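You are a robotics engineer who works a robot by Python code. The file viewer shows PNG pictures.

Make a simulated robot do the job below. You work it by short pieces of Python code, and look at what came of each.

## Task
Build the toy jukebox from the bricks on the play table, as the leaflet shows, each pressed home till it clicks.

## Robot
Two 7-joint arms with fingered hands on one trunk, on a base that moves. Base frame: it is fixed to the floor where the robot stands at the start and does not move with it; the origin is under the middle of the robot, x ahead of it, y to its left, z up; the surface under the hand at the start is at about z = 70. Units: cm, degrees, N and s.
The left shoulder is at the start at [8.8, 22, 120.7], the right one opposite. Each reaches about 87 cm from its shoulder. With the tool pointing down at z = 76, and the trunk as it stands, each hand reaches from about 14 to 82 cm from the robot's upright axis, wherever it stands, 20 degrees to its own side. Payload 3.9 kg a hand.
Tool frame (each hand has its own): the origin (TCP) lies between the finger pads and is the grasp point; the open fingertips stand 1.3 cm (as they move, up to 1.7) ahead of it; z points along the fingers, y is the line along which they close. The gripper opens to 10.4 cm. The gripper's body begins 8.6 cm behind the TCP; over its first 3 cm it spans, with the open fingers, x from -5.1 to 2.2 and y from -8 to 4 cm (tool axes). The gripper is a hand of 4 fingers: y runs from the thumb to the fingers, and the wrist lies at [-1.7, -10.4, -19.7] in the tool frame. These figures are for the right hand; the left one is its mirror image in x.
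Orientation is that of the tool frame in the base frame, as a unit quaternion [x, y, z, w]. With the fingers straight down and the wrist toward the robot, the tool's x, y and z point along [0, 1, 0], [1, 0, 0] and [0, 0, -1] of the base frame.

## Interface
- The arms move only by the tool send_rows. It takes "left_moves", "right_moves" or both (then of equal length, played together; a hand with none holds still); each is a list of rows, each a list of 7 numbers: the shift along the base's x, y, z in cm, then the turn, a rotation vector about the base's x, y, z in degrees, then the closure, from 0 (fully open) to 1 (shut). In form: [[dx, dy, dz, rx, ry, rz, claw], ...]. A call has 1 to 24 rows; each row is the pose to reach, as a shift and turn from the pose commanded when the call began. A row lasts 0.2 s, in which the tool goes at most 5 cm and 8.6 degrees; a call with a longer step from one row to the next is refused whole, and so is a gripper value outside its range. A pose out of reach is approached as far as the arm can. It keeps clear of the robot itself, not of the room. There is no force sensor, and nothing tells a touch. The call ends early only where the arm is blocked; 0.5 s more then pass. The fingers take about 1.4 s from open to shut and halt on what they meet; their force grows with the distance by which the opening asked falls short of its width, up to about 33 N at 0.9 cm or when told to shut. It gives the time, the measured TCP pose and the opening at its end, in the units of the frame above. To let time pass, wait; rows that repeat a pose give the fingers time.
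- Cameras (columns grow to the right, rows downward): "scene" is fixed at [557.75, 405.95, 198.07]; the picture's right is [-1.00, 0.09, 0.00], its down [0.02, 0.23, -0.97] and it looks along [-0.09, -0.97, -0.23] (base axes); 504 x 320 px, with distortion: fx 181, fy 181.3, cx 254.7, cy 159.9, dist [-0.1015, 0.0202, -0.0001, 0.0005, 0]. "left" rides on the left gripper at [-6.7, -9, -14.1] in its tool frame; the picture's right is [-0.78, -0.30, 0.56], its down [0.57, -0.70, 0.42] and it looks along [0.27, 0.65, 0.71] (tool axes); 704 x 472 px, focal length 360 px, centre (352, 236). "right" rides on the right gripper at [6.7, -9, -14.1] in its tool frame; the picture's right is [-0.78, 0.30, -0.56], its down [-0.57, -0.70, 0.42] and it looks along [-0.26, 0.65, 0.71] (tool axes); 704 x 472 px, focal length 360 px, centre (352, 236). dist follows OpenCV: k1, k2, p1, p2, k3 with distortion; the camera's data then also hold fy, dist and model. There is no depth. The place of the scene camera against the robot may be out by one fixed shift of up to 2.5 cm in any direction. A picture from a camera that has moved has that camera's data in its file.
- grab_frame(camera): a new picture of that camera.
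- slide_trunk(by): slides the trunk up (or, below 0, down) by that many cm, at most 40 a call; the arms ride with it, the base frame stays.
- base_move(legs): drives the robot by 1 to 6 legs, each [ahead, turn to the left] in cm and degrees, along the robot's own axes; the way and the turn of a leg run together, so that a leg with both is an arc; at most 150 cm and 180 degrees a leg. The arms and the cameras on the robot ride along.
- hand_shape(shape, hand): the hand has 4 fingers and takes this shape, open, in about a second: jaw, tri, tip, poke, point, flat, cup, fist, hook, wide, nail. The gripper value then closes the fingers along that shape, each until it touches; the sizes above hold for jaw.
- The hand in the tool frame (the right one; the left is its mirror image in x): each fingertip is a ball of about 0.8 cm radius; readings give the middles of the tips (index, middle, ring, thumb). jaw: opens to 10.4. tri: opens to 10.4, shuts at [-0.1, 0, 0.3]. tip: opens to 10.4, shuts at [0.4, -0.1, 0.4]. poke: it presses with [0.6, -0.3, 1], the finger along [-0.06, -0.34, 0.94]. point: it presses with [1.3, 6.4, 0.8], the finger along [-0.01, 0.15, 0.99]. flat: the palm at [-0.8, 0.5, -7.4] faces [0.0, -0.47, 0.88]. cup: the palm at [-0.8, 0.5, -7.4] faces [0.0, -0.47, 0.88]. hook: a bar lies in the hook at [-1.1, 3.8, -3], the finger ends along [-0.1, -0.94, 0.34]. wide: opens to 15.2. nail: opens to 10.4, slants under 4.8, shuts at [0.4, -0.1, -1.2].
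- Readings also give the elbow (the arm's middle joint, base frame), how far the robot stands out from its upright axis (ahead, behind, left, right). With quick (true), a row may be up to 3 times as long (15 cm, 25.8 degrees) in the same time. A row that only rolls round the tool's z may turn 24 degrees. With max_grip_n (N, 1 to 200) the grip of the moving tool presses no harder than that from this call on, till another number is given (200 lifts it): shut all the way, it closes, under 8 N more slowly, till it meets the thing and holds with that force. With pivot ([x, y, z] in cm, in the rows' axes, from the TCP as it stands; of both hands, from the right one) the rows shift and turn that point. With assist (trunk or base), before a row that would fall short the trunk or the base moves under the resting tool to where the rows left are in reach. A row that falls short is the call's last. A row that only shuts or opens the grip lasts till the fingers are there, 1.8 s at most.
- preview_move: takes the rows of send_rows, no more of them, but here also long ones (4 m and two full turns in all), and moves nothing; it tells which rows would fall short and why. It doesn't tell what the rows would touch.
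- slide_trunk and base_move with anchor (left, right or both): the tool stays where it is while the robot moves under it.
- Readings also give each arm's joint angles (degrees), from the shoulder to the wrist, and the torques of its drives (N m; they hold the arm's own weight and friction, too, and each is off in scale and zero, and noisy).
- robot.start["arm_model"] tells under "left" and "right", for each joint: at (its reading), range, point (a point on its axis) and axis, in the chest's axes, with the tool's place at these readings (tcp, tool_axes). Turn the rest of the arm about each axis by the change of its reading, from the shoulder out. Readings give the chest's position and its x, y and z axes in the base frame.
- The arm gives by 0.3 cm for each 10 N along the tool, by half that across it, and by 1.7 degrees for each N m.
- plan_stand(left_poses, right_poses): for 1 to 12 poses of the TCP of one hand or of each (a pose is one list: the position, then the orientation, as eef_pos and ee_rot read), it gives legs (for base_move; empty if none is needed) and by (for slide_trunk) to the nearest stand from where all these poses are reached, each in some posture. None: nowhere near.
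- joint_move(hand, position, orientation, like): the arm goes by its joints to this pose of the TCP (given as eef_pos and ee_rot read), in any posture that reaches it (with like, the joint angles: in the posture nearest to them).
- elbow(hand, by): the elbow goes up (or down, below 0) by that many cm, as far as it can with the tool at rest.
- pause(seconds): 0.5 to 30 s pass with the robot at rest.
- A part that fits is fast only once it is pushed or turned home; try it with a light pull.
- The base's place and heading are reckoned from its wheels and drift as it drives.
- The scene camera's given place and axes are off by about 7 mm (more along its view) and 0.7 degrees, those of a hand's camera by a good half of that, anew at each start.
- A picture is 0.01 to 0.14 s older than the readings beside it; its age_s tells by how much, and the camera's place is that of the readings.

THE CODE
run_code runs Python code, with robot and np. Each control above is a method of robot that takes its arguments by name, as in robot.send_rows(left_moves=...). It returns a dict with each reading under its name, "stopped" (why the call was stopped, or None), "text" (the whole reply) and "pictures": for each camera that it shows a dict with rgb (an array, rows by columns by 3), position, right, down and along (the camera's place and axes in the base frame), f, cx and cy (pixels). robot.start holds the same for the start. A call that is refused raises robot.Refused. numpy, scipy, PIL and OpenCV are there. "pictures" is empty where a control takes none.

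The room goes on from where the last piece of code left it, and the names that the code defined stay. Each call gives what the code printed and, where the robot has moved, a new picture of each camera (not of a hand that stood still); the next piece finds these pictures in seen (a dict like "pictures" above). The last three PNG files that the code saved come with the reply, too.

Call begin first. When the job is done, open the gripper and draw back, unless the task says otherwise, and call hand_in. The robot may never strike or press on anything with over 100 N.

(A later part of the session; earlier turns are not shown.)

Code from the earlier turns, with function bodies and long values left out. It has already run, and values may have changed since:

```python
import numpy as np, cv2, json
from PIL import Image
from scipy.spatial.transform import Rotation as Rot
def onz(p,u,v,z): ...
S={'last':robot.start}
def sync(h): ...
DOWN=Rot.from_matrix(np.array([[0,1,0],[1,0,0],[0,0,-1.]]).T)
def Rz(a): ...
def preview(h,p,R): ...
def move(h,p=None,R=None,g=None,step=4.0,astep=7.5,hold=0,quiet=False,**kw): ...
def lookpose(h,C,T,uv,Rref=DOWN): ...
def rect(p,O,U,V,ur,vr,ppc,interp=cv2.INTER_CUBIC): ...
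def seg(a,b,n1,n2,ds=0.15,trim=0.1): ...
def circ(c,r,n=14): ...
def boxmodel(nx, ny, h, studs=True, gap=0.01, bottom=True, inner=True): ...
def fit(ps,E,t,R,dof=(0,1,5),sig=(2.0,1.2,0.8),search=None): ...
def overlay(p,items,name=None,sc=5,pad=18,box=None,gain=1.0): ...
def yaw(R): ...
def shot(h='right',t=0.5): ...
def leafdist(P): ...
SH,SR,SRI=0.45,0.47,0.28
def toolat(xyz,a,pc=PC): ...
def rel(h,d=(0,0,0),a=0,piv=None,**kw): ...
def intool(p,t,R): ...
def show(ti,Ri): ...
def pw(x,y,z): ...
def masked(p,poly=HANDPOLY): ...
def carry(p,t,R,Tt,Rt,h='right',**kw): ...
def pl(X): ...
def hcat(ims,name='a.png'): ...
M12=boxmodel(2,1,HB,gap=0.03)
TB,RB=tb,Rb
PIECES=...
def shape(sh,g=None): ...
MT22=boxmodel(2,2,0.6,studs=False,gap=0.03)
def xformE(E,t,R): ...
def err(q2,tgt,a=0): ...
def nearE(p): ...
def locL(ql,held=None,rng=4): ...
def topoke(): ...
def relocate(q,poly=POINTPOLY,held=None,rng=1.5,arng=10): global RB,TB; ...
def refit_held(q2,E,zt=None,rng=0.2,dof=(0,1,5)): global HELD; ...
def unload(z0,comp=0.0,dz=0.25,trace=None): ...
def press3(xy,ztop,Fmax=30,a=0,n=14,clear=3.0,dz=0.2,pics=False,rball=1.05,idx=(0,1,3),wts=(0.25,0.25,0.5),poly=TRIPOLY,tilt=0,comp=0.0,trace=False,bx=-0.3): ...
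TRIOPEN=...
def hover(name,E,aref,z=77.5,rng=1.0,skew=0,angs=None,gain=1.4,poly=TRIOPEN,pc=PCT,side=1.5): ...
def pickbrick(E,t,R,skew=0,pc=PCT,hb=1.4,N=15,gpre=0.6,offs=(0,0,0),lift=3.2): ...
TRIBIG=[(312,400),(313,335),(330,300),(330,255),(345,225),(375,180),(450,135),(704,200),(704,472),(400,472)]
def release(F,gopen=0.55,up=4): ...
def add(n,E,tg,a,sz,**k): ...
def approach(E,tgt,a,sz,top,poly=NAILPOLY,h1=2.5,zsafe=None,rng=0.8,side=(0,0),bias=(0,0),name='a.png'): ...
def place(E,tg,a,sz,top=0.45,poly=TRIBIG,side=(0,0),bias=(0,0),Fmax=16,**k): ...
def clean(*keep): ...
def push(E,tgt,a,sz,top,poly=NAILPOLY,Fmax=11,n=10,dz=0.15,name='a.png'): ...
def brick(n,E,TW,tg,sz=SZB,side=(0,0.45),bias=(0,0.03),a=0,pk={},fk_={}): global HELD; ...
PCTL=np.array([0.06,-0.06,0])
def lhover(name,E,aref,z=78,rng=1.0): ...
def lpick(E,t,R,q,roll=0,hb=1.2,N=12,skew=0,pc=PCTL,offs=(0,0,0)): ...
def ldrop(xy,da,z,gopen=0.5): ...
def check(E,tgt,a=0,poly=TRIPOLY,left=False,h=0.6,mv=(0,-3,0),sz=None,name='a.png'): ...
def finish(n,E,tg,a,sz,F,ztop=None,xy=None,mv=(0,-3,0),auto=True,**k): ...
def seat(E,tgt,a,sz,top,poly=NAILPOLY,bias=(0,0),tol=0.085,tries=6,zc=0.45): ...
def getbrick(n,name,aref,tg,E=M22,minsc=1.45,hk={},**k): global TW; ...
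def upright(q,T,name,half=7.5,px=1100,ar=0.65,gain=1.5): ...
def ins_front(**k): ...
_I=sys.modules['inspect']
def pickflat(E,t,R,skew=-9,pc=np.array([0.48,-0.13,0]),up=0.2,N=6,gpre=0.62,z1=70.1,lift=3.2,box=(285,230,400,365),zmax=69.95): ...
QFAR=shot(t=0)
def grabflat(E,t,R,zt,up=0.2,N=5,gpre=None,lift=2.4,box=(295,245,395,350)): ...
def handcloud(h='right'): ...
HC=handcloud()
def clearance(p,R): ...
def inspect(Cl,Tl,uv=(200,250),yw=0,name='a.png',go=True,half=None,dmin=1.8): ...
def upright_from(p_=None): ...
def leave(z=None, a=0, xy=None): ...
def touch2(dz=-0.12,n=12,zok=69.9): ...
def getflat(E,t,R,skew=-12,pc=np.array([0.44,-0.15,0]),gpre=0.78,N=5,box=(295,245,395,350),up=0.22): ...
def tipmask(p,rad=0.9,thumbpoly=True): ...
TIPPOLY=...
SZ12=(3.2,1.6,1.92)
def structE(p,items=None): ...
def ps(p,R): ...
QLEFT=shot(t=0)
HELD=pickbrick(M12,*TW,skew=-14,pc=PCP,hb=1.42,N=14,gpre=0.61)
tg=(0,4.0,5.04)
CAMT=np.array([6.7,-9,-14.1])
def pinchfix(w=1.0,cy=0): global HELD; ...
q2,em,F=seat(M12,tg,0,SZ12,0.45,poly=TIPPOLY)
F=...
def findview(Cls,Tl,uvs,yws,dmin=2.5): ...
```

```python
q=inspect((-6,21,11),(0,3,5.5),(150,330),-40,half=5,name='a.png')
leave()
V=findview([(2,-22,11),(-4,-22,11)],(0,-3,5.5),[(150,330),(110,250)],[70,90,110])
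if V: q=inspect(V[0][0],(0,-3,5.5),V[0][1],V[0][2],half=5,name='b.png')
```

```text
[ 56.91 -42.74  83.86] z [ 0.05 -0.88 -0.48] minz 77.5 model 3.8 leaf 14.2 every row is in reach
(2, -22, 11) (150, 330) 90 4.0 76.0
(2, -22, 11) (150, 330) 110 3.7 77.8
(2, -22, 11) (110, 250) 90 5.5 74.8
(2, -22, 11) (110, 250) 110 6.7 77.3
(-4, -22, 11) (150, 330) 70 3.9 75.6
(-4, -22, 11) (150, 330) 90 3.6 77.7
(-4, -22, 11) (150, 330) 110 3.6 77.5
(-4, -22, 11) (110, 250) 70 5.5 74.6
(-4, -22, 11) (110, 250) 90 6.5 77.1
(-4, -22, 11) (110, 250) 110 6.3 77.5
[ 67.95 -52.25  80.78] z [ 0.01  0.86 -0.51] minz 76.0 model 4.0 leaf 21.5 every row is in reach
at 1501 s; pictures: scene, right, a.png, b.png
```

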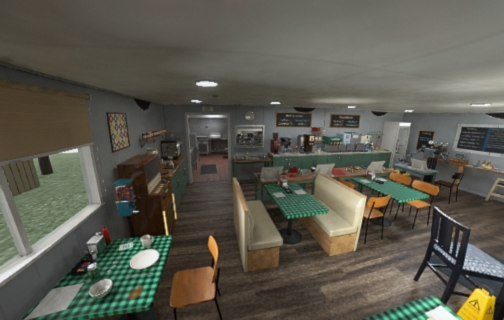

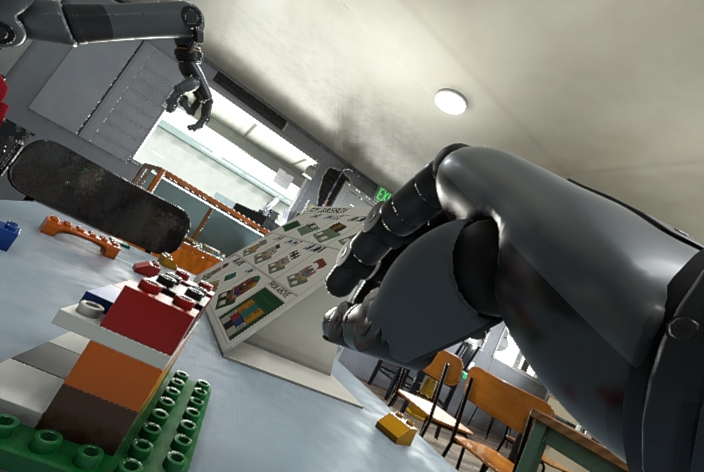

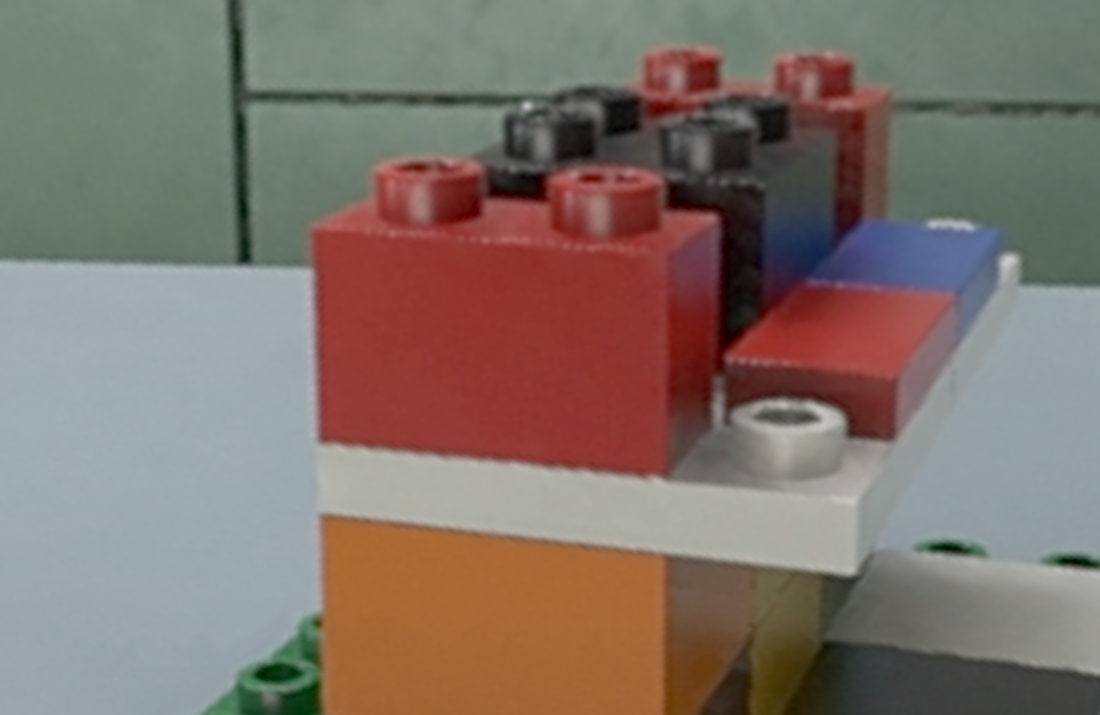

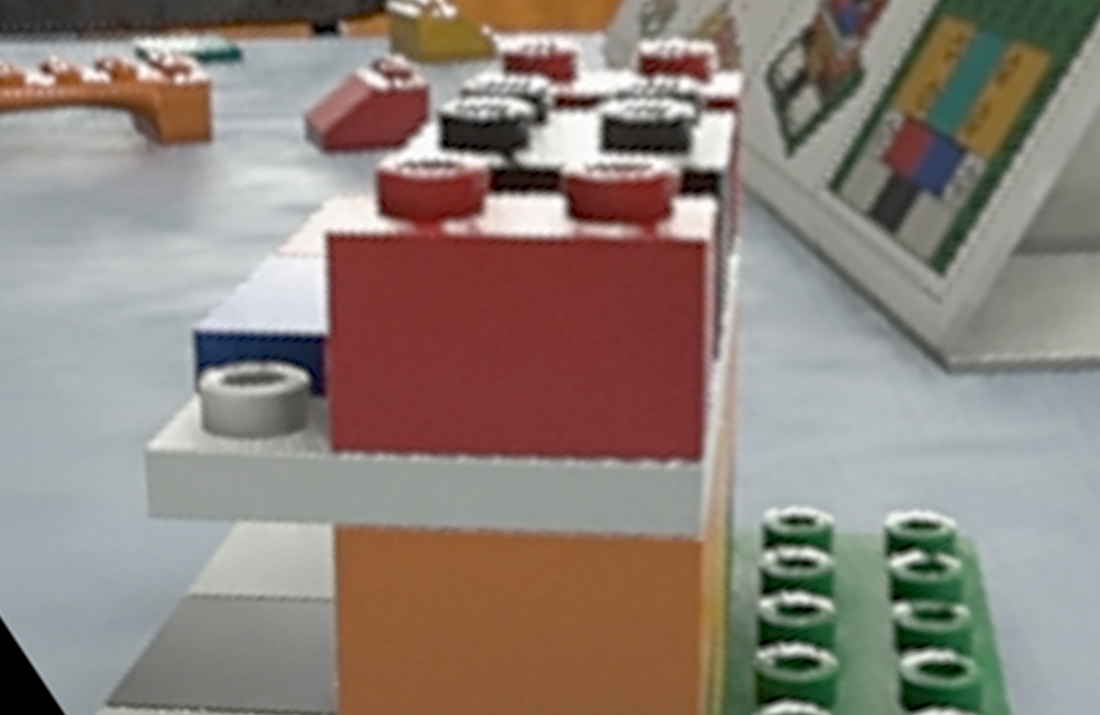

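```python
qa=q
a=np.radians(20);U=np.array([np.cos(a),np.sin(a),0]);V=np.array([0,0,1.]);N=np.array([np.sin(a),-np.cos(a),0])
im=rect(qa,np.array([47.2,-5.8,71])+N*1.6,U,V,(-7,7),(-2,3),80);Image.fromarray((255*(im/255.)**(1/1.4)).astype(np.uint8)).save('b.png')
leave()
shape('tri',0.5)
MA0=boxmodel(2,6,1.92,bottom=False)
TW=hover('arch',MA0,110,z=78.5,skew=0,angs=list(range(-10,11,4)),rng=1.2,gain=1.5)
```

```text
tri [[1.01, 3.45, 0.41], [-1.09, 3.45, 0.42], [-3.08, -0.69, -5.44], [-0.03, -3.39, 0.29]] 5.09
arch [46.53 -5.65 70.  ] 113.6 1.75 [43.8, 21.6, -69.1, 105.9, 61.8, -61.1, -22.9]
at 1514 s; pictures: scene, right, b.png, a.png
```

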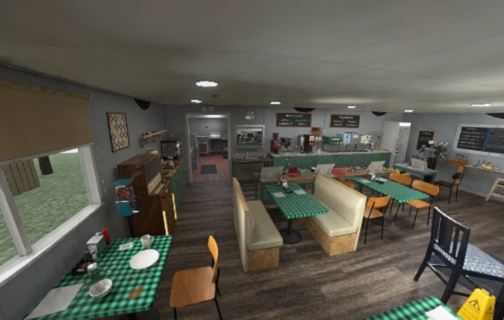

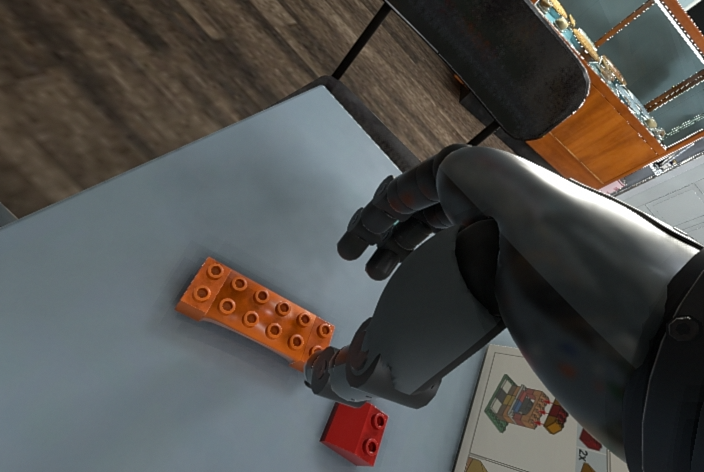

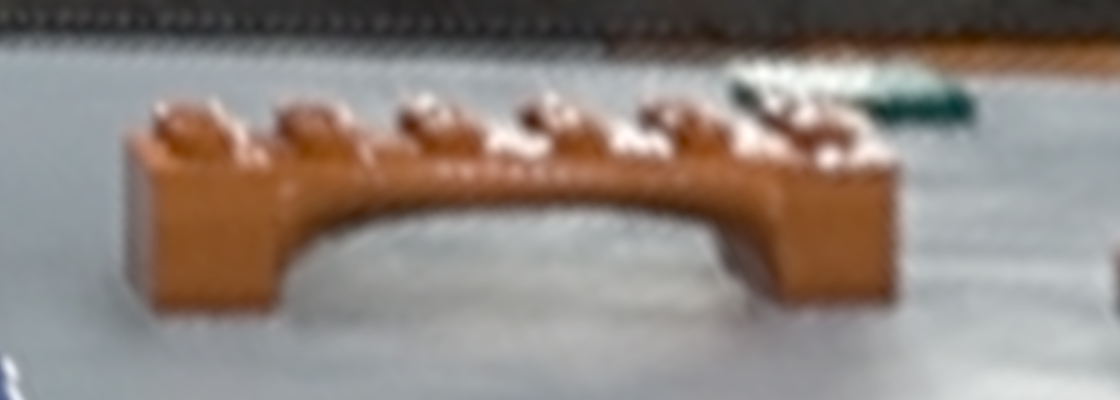

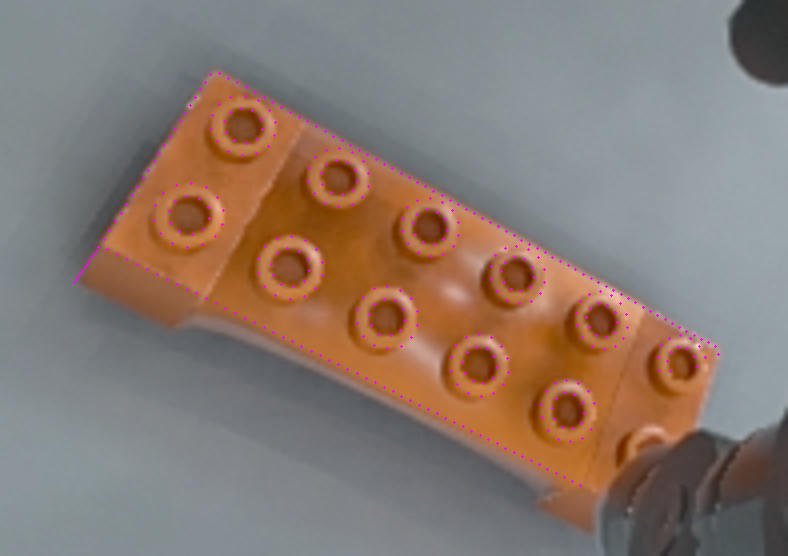

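```python
E=list(MA0);a_=1.59;b_=4.79
for sy in(1,-1):
    E+=seg((a_,sy*b_,0),(-a_,sy*b_,0),(0,sy,0),(0,0,-1))
    for sx in(1,-1):
        E+=seg((sx*a_,sy*3.21,0),(sx*a_,sy*b_,0),(sx,0,0),(0,0,-1))
        E+=seg((sx*a_,sy*3.21,0),(sx*a_,sy*3.21,0.55),(sx,0,0),(0,-sy,0))
for sx in(1,-1): E+=seg((sx*a_,-1.0,1.3),(sx*a_,1.0,1.3),(sx,0,0),(0,0,-1))
MA=np.array(E);SZA=(3.2,9.6,1.92)
q=masked(shot(t=0),TRIOPEN);t,R,s=fit(q,MA,*TW,sig=(1.2,0.8));print(t,yaw(R),s);TW=(t,R)
t6,R6,s=fit(q,MA,*TW,dof=(0,1,2,5),sig=(1.0,0.8));print(t6,s)
HELD=pickbrick(MA,*TW,hb=1.52,N=14,gpre=0.6,lift=1.6)
```

```text
[46.53 -5.64 70.  ] 113.63350551292982 1.7171644572158429
[46.53 -5.65 70.01] 1.7172322137949727
in tool pos [-0.16  0.07  2.25] rot(hand axes fwd,left,up) [-0.13 -0.2  -0.53] 1.5
before pos [-0.1   0.06  2.  ] rot(hand axes fwd,left,up) [-0.16 -0.21  0.31] 1.5
closed 2.61 [0.91, 2.06, 0.42] [0.05, -2.18, 0.31]
gripped pos [-0.12 -0.08  2.01] rot(hand axes fwd,left,up) [-0.17 -0.2  -0.64] 1.47
lifted pos [-0.1  -0.09  2.01] rot(hand axes fwd,left,up) [-0.17 -0.2   0.02] 1.39 2.58
6dof   pos [-0.17 -0.12  1.96] rot(hand axes fwd,left,up) [-2.27 -0.14 -0.91] 1.46
at 1522 s; pictures: scene, right, b.png
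```

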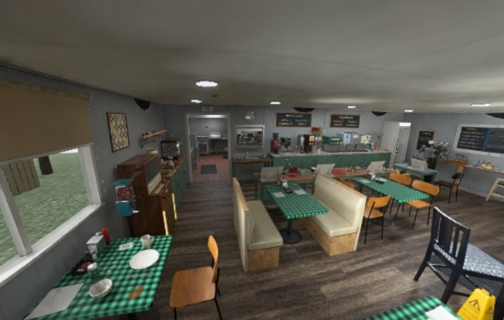

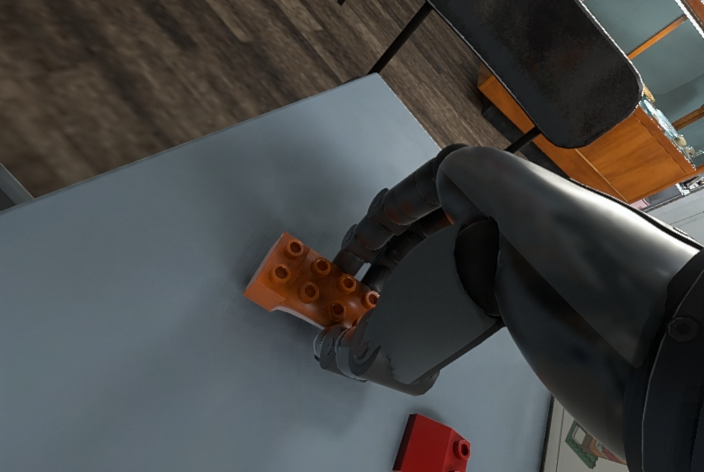

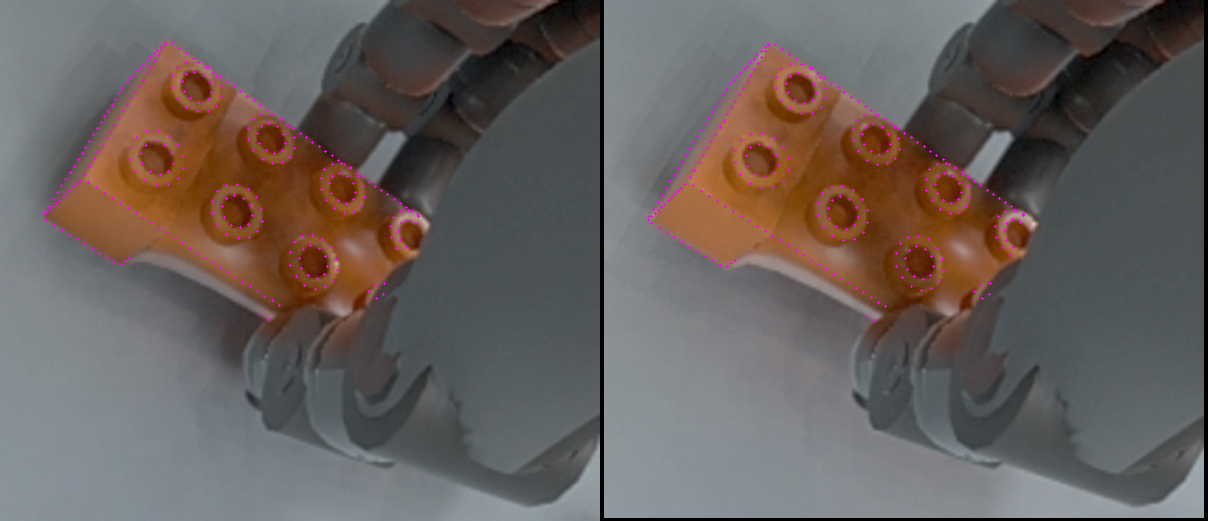

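```python
ZSAFE=85
rel('right',[0,0,3],quiet=True,step=1.5)
tg=(0,0,6.96);FOCUS=None
q2=approach(MA,tg,0,SZA,0.45,poly=TRIBIG)
qq=q2.copy();tipmask(qq);e,ea,t,R=err(q2,tg,0)
for dof in((0,1,3,4,5),range(6)):
    t3,R3,s=fit(qq,MA,t,R,dof=dof,sig=(1.0,0.8));print(pl(t3)-tg,(RB.inv()*R3).as_rotvec(degrees=True),round(s,2),show(*intool(q2,t3,R3)))
print(q2['tips'])
```

```text
plate d [-0.08 -0.16  0.12] -0.18 score 1.64 held pos [-0.14 -0.07  2.01] rot(hand axes fwd,left,up) [-0.17 -0.2  -0.2 ] 1.6
err [-0.14 -0.02  2.84] [-0.09  0.13 -0.08] [-10.6, 55.5, -25.3, 133.9, 9.2, -72.6, 63.2]
err [0.17 0.02 1.08] [-0.07  0.09 -0.2 ] 1.66
err [-0.03 -0.07  0.88] [-0.09  0.1   0.26] 1.66
err [0.11 0.09 0.81] [ 0.17 -0.28 -0.01] 1.69
err [-0.03 -0.01  0.87] [ 0.15 -0.22 -0.05] 1.66
[-0.03 -0.01  0.87] [-1.01  0.23 -1.21] 1.64 pos [-0.13 -0.08  2.01] rot(hand axes fwd,left,up) [-1.33  0.25 -1.36]
[-0.07  0.    0.91] [-1.08  0.5  -1.2 ] 1.64 pos [-0.12 -0.11  1.98] rot(hand axes fwd,left,up) [-1.4   0.52 -1.35]
[[0.89, 2.01, 0.34], [-1.04, 2.05, 0.41], [-2.9, -0.4, -6.31], [0.12, -2.23, 0.19]]
at 1533 s; pictures: scene, right, a.png
```

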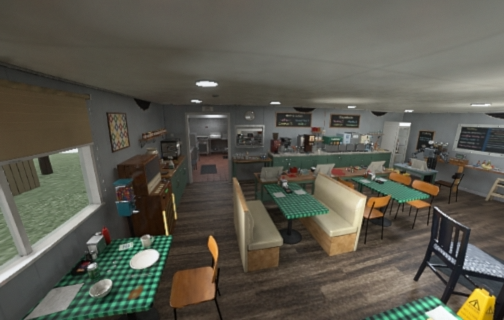

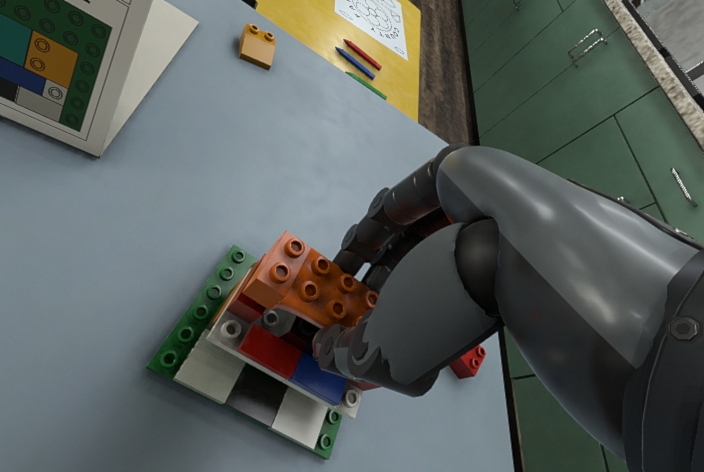

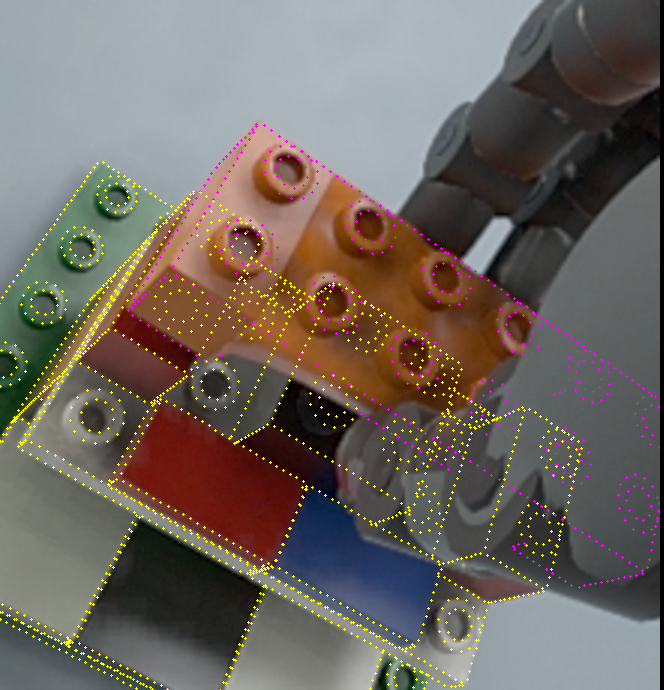

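```python
t5,R5,s=fit(qq,MA,t,R,dof=(0,1,3,4,5),sig=(1.0,0.8))
tm=(t+t5)/2;Rm=Rot.from_rotvec((R5*R.inv()).as_rotvec()*0.6)*R;HELD=intool(q2,tm,Rm);print(show(*HELD))
carry(q2,tm,Rm,pw(*tg)+[0,0,0.75],RB,quiet=True,hold=2)
q2,em,F=seat(MA,tg,0,SZA,0.45,poly=TRIBIG)
qq=q2.copy();tipmask(qq);e,ea,t,R=err(q2,tg,0)
t3,R3,s=fit(qq,MA,t,R,dof=(0,1,3,4,5),sig=(1.0,0.8));print(pl(t3)-tg,(RB.inv()*R3).as_rotvec(degrees=True),round(s,2),show(*intool(q2,t3,R3)))
qq['mask']=None;overlay(qq,[(MA,pw(*tg)+[0,0,0.33],RB)],'a.png',sc=5,box=(215,210,400,410),gain=1.5)
```

```text
pos [-0.14 -0.08  2.01] rot(hand axes fwd,left,up) [-0.87  0.07 -0.9 ]
touch: pred [0.08 0.01 0.21] seen [0.05 0.01] yaw 0.1 F 3.1 sc 1.71/1.65
[ 0.07 -0.01  0.21] [-0.46 -0.42 -0.16] 1.66 pos [-0.15 -0.08  2.01] rot(hand axes fwd,left,up) [-1.34 -0.33 -1.32]
at 1538 s; pictures: scene, right, a.png
```

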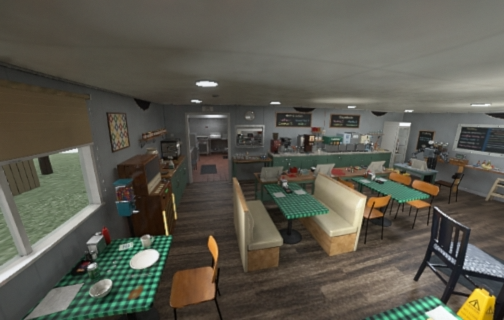

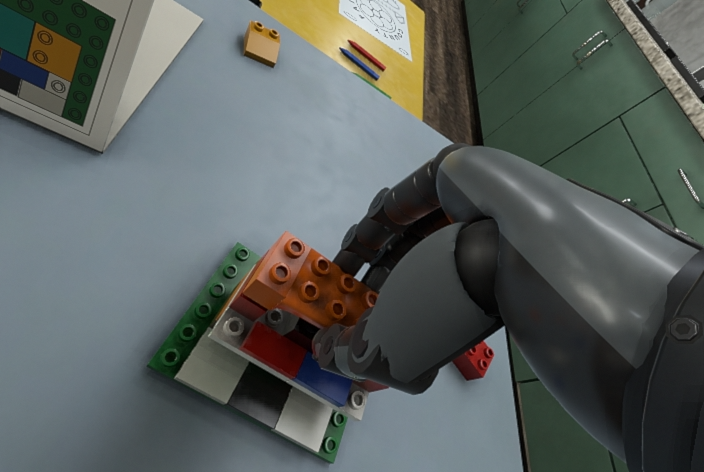

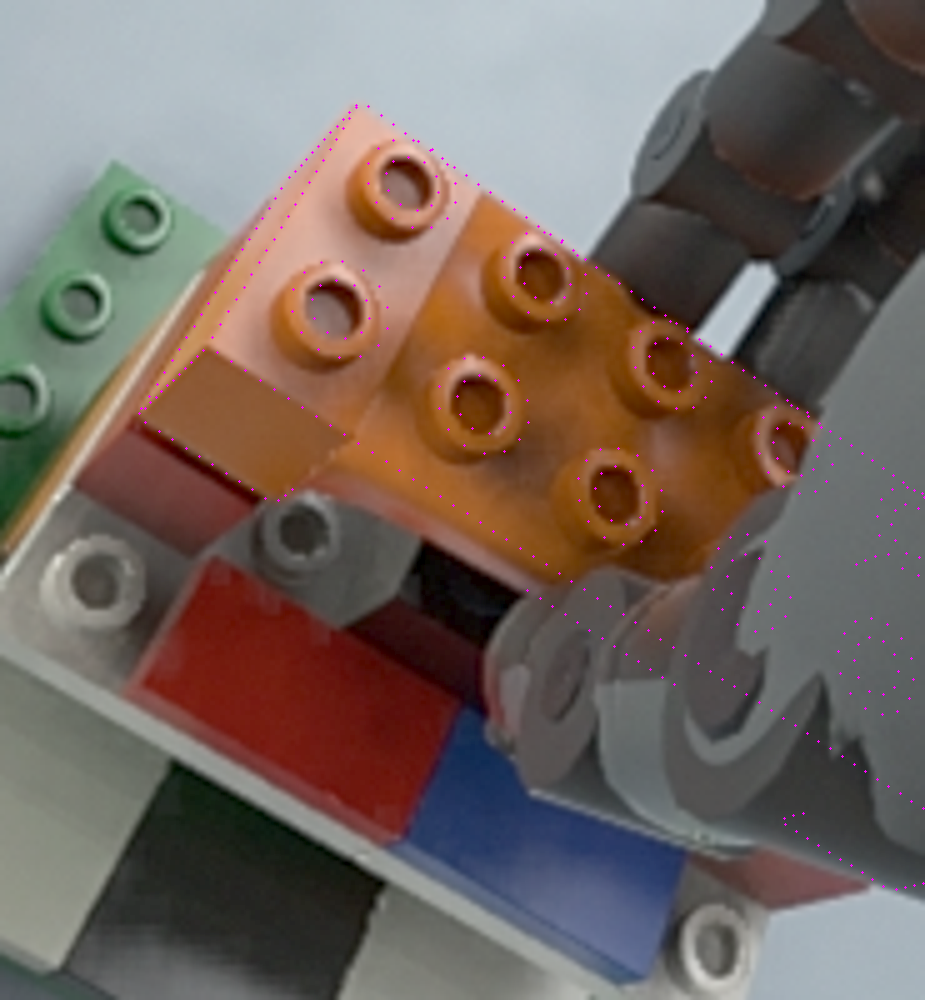

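```python
q2,F=push(MA,tg,0,SZA,0.45,poly=TRIBIG,Fmax=16,dz=0.15)
qq=q2.copy();tipmask(qq);e,ea,t,R=err(q2,tg,0)
t3,R3,s=fit(qq,MA,t,R,dof=range(6),sig=(1.0,0.8));print(pl(t3)-tg,(RB.inv()*R3).as_rotvec(degrees=True),round(s,2),show(*intool(q2,t3,R3)))
qq['mask']=None;overlay(qq,[(MA,pw(*tg),RB)],'a.png',sc=5,box=(215,210,400,410),gain=1.5)
```

```text
6N (+0.10,+0.00,0.12) z0.25 | 8N (+0.11,+0.02,0.08) z0.23 | 10N (+0.11,+0.01,0.04) z0.21 | 10N (+0.08,+0.01,-0.04) z0.08 | 13N (+0.09,+0.04,-0.11) z-0.03 | 12N (+0.09,+0.01,-0.26) z-0.06 | 13N (+0.11,+0.04,-0.31) z-0.07 | 15N (+0.11,+0.05,-0.33) z-0.08 | 18N (+0.14,+0.07,-0.39) z-0.08 | op 2.68
[ 0.13 -0.03 -0.17] [-0.56 -1.27 -0.04] 1.61 pos [-0.22 -0.08  1.8 ] rot(hand axes fwd,left,up) [-1.31 -0.65 -0.98]
at 1543 s; pictures: scene, right, a.png
```

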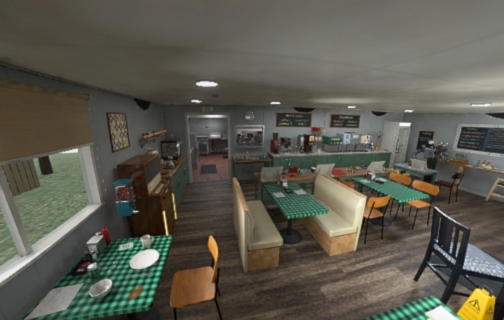

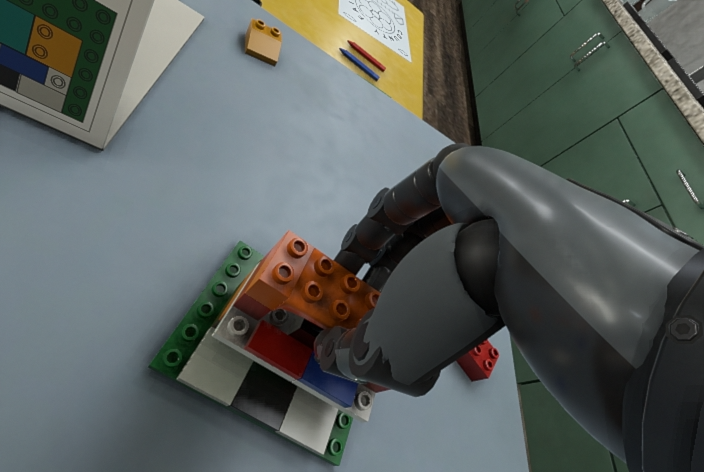

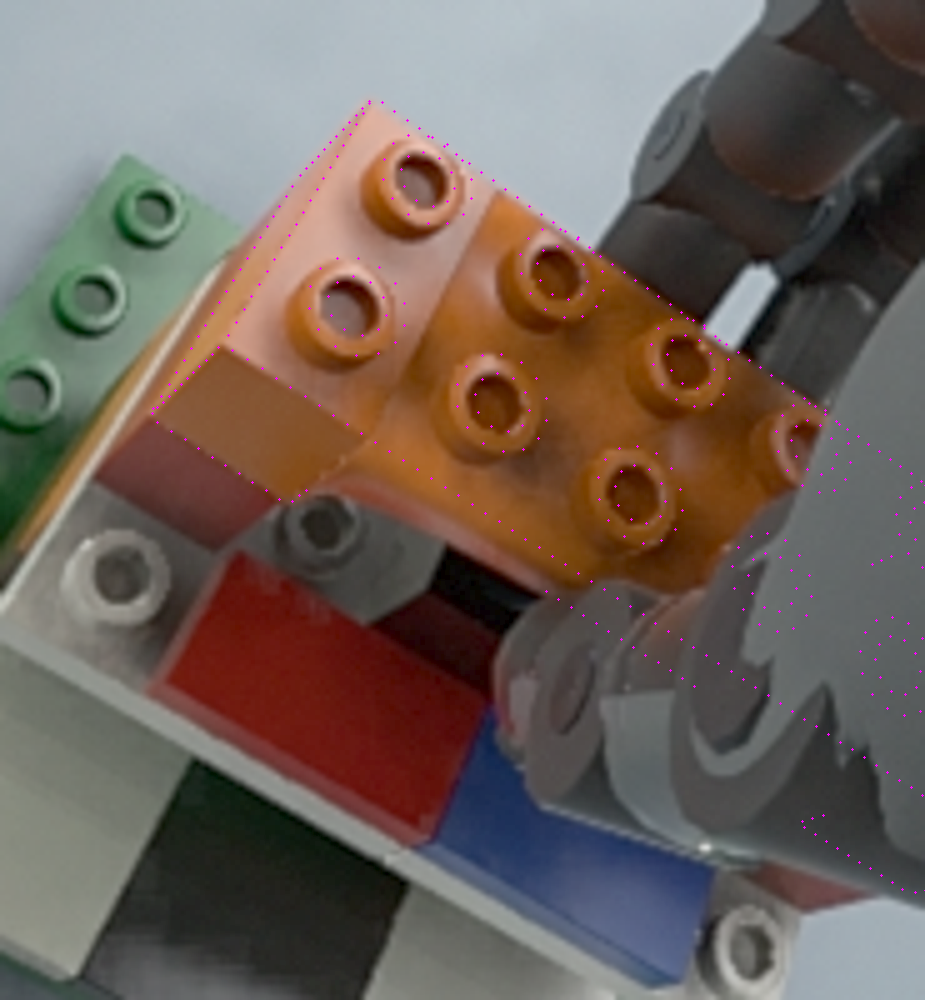

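```python
release(F,gopen=0.55,up=3.5)
move('right',g=0.96,quiet=True,hold=2,max_grip_n=200)
add('arch',MA,tg,0,SZA,boxes=[((0,4,0),(3.2,1.6,1.92)),((0,-4,0),(3.2,1.6,1.92)),((0,0,1.3),(3.2,9.6,0.62))])
seq=press3((0,-3.2),8.88+0.45,Fmax=27,rball=0.85,bx=-0.2)
seq=press3((0,3.2),8.88+0.45,Fmax=27,rball=0.85,bx=-0.2)
print(TB,yaw(RB))
q=inspect((-23,-1,11.5),(-1.6,0,6.5),(120,330),15,half=6)
```

```text
-0N z+0.44 (-0.3,-0.0) | 1N z+0.26 (-0.2,+0.0) | 2N z+0.16 (-0.2,+0.0) | 4N z+0.18 (-0.2,-0.0) | 7N z+0.10 (-0.2,-0.0) | 11N z+0.11 (-0.1,+0.0) | 14N z+0.05 (-0.1,-0.0) | 19N z+0.03 (-0.1,-0.0) | 22N z+0.02 (-0.1,+0.0) | 26N z+0.02 (-0.1,+0.0) | 29N z+0.08 (-0.2,-0.0) | tips [[0.66, 0.86, 0.4], [-1.12, 0.98, 0.42], [0.03, -0.97, 0.27]] plate moved [-0.09 -0.02]
-0N z+0.50 (-0.2,-0.0) | 0N z+0.34 (-0.3,-0.0) | 1N z+0.13 (-0.3,+0.0) | 4N z+0.01 (-0.3,+0.0) | 7N z+0.01 (-0.2,+0.0) | 10N z-0.02 (-0.2,+0.1) | 13N z-0.04 (-0.1,+0.0) | 16N z-0.02 (-0.1,+0.0) | 19N z-0.02 (-0.1,+0.1) | 23N z-0.03 (-0.1,+0.1) | 24N z-0.03 (-0.1,+0.0) | 30N z-0.03 (-0.1,+0.1) | tips [[0.74, 0.9, 0.35], [-1.1, 0.97, 0.46], [0.04, -1.0, 0.24]] plate moved [-0.17 -0.06]
[ 60.58 -46.51  69.97] -7.571637207108956
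[ 53.4  -52.84  84.36] z [ 0.89 -0.18 -0.43] minz 77.9 model 5.1 leaf 28.0 every row is in reach
at 1585 s; pictures: scene, right, a.png
```

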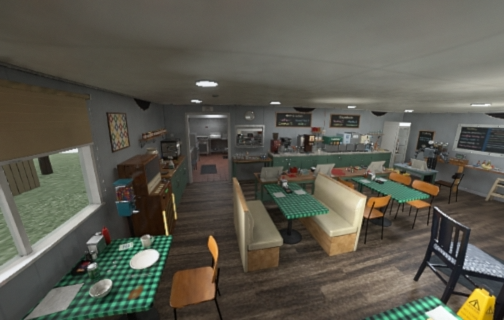

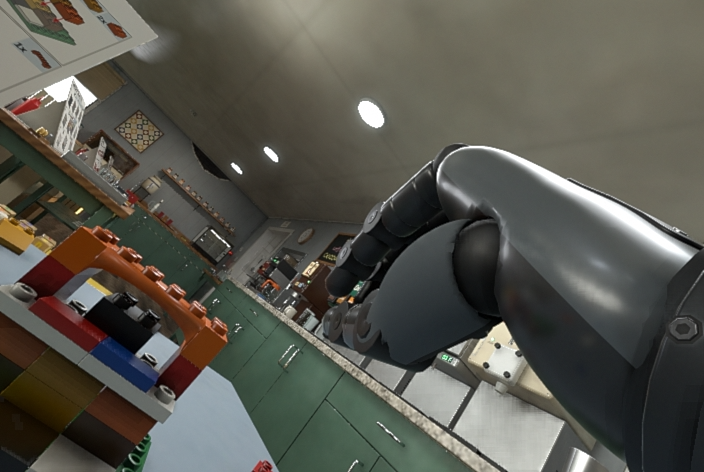

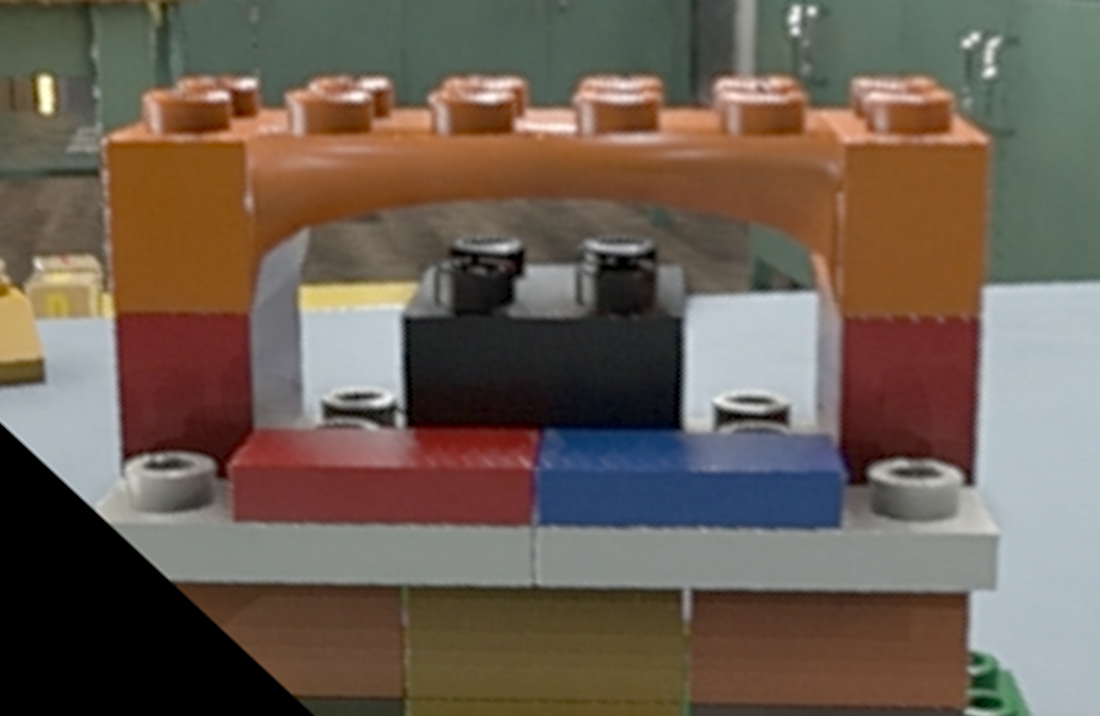

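```python
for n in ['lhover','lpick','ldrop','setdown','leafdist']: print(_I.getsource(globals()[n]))
def slopemodel(h0=0.5,yk=0.0):
    a=1.59;H=1.92;E=[];ns=np.array([0,-(H-h0),a+yk]);ns=ns/np.linalg.norm(ns)
    E+=seg((a,a,H),(-a,a,H),(0,1,0),(0,0,1))+seg((a,a,0),(-a,a,0),(0,1,0),(0,0,-1))
    E+=seg((a,yk,H),(-a,yk,H),ns,(0,0,1))+seg((a,-a,h0),(-a,-a,h0),ns,(0,-1,0))+seg((a,-a,0),(-a,-a,0),(0,-1,0),(0,0,-1))
    for s in(1,-1):
        n=(s,0,0)
        E+=seg((s*a,a,H),(s*a,yk,H),n,(0,0,1))+seg((s*a,yk,H),(s*a,-a,h0),n,ns)+seg((s*a,-a,0),(s*a,a,0),n,(0,0,-1))
        E+=seg((s*a,a,0),(s*a,a,H),n,(0,1,0))+seg((s*a,-a,0),(s*a,-a,h0),n,(0,-1,0))
        c=(s*0.8,0.8,H+SH);E+=circ(c,SR)+circ(c,SRI,10)
    return np.array(E)
ims=[]
for h0 in(0.3,0.4,0.5,0.6,0.7):
    MS=slopemodel(h0)
    t,R,s=fit(QFAR,MS,[*onz(QFAR,204,158,71)[:2],70],Rz(-70),search=(0.6,0.2,[-8,-4,0,4,8]),sig=(1.5,1.0,0.8))
    t2,R2,s2=fit(QLEFT,MS,[*onz(QLEFT,265,201,71.2)[:2],70],Rz(112),search=(0.8,0.2,[-8,-4,0,4,8]),sig=(1.5,1.0,0.8))
    print(h0,t,round(yaw(R),1),round(s,3),t2,round(yaw(R2),1),round(s2,3))
    if h0==0.5: ims=[overlay(QFAR,[(MS,t,R)],sc=5,gain=1.3),overlay(QLEFT,[(MS,t2,R2)],sc=5,gain=1.3)]
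hcat(ims,'a.png')
print([ (k,S['last'][k]) for k in S['last'] if 'stand' in k])
```

```text
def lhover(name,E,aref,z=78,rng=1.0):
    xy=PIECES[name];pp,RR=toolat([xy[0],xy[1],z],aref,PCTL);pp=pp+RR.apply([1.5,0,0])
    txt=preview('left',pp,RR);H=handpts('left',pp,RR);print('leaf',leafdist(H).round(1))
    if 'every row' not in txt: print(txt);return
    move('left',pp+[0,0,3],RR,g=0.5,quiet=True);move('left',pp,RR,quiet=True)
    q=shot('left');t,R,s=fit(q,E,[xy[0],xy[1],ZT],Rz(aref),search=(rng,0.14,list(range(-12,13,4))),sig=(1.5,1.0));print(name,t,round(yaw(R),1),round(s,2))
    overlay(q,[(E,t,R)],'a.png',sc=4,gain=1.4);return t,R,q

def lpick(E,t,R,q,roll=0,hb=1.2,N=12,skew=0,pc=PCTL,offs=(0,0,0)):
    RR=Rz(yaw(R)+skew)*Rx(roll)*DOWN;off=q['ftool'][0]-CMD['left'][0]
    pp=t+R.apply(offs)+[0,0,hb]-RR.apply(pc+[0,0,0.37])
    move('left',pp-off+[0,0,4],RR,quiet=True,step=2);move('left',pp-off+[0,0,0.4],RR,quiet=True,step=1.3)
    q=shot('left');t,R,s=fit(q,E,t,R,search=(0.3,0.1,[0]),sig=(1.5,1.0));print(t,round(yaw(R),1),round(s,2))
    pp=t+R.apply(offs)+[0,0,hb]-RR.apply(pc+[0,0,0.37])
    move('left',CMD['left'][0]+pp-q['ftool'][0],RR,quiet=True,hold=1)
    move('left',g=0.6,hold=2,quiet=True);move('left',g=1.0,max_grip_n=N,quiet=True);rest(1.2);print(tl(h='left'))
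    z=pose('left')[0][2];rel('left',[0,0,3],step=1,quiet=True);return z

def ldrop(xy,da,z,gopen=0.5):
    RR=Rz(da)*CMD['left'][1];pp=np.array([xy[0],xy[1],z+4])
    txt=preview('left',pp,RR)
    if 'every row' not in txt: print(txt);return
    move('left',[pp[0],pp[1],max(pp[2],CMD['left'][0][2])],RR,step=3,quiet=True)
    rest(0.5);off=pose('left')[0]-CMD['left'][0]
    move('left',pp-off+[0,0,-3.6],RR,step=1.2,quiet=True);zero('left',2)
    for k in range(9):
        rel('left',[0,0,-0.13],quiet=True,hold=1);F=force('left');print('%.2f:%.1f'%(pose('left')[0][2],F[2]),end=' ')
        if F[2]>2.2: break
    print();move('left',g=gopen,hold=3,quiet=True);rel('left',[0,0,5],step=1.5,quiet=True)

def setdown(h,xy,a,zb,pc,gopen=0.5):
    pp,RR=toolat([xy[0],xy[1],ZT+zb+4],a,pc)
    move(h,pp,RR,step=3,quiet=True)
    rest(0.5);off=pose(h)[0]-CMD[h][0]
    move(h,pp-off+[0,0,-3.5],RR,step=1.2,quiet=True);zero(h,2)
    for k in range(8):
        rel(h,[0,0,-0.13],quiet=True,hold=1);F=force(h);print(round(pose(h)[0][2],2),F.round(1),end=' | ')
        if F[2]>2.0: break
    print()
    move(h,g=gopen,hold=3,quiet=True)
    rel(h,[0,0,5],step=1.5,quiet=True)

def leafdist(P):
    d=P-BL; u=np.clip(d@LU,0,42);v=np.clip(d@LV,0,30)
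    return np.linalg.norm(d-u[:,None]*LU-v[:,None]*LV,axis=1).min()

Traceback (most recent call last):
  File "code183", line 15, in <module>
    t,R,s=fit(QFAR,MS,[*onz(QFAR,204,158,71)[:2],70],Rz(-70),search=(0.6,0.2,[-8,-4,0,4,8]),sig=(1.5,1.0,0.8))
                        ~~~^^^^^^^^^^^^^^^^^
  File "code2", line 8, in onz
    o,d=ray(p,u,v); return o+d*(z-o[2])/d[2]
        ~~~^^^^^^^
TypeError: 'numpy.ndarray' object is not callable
at 1585 s; pictures: none, as the robot has not moved
```

```python
import linecache
L_=linecache.getlines('code2');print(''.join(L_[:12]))
def ray(p,u,v):
    d=np.array(p['along'])+np.array(p['right'])*(u-p['cx'])/p['f']+np.array(p['down'])*(v-p['cy'])/p['f']
    return np.array(p['position'],float),d/np.linalg.norm(d)
ims=[]
for h0 in(0.3,0.4,0.5,0.6,0.7):
    MS=slopemodel(h0)
    t,R,s=fit(QFAR,MS,[*onz(QFAR,204,158,71)[:2],70],Rz(-70),search=(0.6,0.2,[-8,-4,0,4,8]),sig=(1.5,1.0,0.8))
    t2,R2,s2=fit(QLEFT,MS,[*onz(QLEFT,265,201,71.2)[:2],70],Rz(112),search=(0.8,0.2,[-8,-4,0,4,8]),sig=(1.5,1.0,0.8))
    print(h0,t,round(yaw(R),1),round(s,3),t2,round(yaw(R2),1),round(s2,3))
    if h0==0.5: ims=[overlay(QFAR,[(MS,t,R)],sc=5,gain=1.3),overlay(QLEFT,[(MS,t2,R2)],sc=5,gain=1.3)]
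hcat(ims,'a.png')
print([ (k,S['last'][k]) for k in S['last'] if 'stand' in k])
```

```text
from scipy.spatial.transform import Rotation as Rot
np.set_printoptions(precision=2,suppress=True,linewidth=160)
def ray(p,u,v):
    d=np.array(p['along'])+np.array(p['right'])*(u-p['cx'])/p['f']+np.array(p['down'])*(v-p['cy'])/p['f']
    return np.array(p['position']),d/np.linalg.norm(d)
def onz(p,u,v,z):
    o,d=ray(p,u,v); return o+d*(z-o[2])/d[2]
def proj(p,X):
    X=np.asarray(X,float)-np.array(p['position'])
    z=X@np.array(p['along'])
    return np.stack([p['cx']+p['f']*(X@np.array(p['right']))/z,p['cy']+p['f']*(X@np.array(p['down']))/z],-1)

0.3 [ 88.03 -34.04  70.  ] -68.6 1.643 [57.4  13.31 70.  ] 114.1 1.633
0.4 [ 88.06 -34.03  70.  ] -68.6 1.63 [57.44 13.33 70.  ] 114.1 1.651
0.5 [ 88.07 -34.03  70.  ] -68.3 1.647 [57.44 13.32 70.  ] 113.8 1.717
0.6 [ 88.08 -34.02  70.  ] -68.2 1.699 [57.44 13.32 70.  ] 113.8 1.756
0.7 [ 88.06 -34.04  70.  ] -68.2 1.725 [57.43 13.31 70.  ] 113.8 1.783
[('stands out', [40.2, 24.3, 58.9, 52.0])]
at 1585 s; pictures: a.png
```

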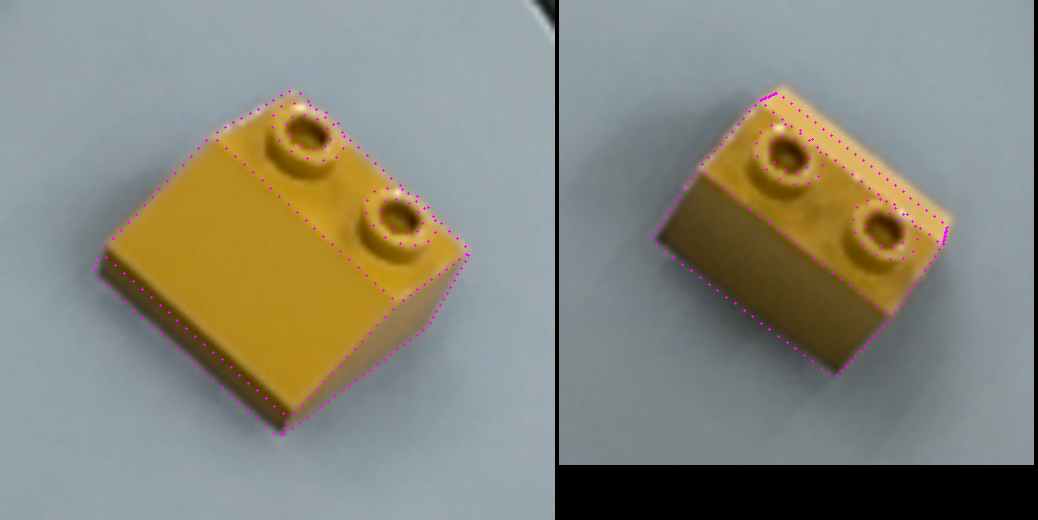

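```python
res=[]
for h0 in(0.6,0.66,0.72,0.78,0.85,0.92):
    MS=slopemodel(h0)
    ta,Ra,s=fit(QFAR,MS,t,R,sig=(1.0,0.8));tb_,Rb_,s2=fit(QLEFT,MS,t2,R2,sig=(1.0,0.8));print(h0,round(s,3),round(s2,3));res.append((s+s2,h0))
H0=max(res)[1];MS=slopemodel(H0);print(H0)
PIECES['slB']=t[:2].copy();PIECES['slA']=t2[:2].copy()
tt,Rt_,s=fit(QLEFT,MT22,[*onz(QLEFT,133,257,70.6)[:2],70],Rz(25),search=(0.8,0.2,list(range(-20,21,5))),sig=(1.5,1.0,0.8));print('teal',tt,yaw(Rt_),s);PIECES['teal']=tt[:2].copy();TEALYAW=yaw(Rt_)
ZSAFE=87
leave(xy=(57,-56))
pp,RR=toolat([57.4,13.3,71.4],-66,PCTL);HCL=handcloud('left');print(leafdist(RR.apply(HCL)+pp),preview('left',pp,RR)[:200],S['last']['left_shape'])
```

```text
0.6 1.699 1.756
0.66 1.72 1.776
0.72 1.723 1.784
0.78 1.711 1.775
0.85 1.673 1.746
0.92 1.616 1.698
0.72
teal [48.04 13.1  70.  ] 27.379307788068388 1.5651927184256205
2.3935303153138925 every row is in reach
left fingertips at the last pose, as now bent (base frame): [[57.8, 9.7, 70.9], [59.7, 10.6, 71.0], [59.7, 15.1, 76.8], [55.9, 16.4, 71.1]] tri
at 1588 s; pictures: scene, right
```

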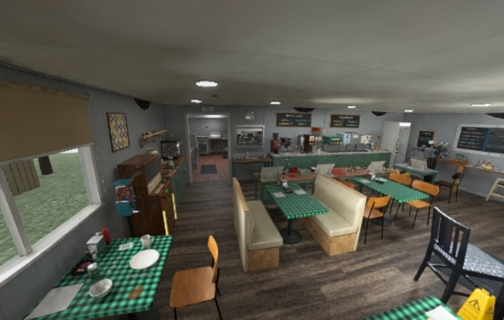

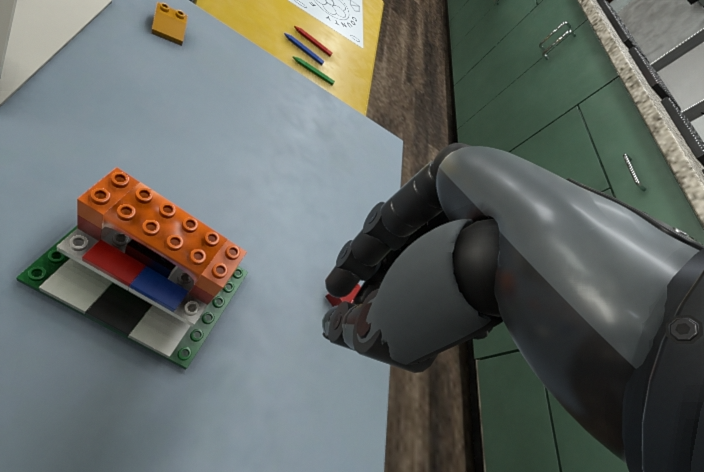

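```python
MS180=xformE(MS,np.zeros(3),Rz(180))
sync('left')
move('left',[52,16,92],Rz(-66)*DOWN,quiet=True)
out=lhover('slA',MS180,-66,z=78,rng=1.2);print(S['last']['left_elbow'],S['last']['left_joint angles'])
```

```text
leaf 4.0
slA [57.59 13.47 70.  ] -65.6 1.56
[21.36, 18.07, 95.88] [4.9, 41.6, -0.1, 100.2, 75.5, -84.9, -62.0]
at 1594 s; pictures: scene, left, a.png
```

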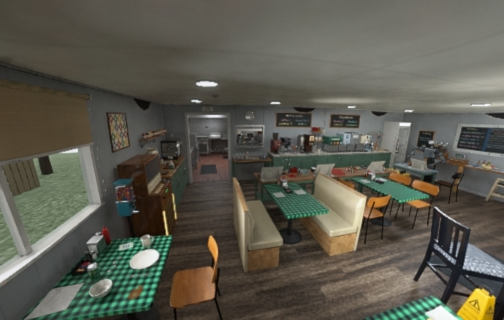

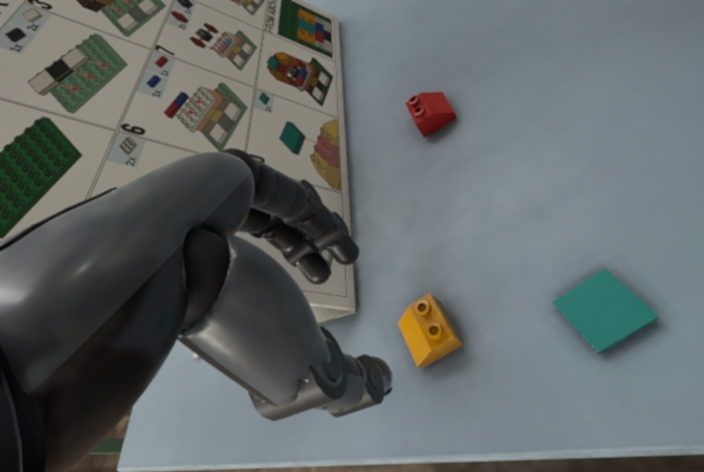

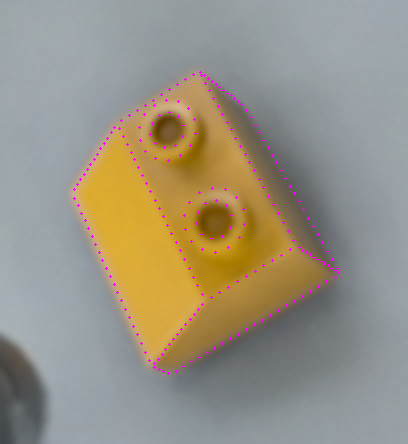

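```python
t,R,q=out
QTEAL=q
zz=lpick(MS180,t,R,q,hb=1.05,N=12,offs=(0,-0.25,0))
rel('left',[-4,0,3],quiet=True,step=2)
q=shot('left');Image.fromarray(q['rgb'][200:420,280:460]).resize((540,660),Image.BICUBIC).save('b.png')
print(S['last']['left_opening'])
if 2.0<S['last']['left_opening']<3.4:
    move('left',[50,-8,80],quiet=True,step=3)
    ldrop((52,-16),-30,zz)
```

```text
[57.63 13.37 70.  ] -65.6 1.3
z 71.35 cmd 71.33 op 2.62 idx [-0.82, 2.15, 0.46] th [0.03, -2.28, 0.36] tq [6.88, 9.41, 3.31, 5.55, 0.02, -0.02, 0.0]
2.62
71.67:0.3 71.42:-0.8 71.45:0.5 71.40:0.4 71.23:4.7
at 1616 s; pictures: scene, left, b.png
```

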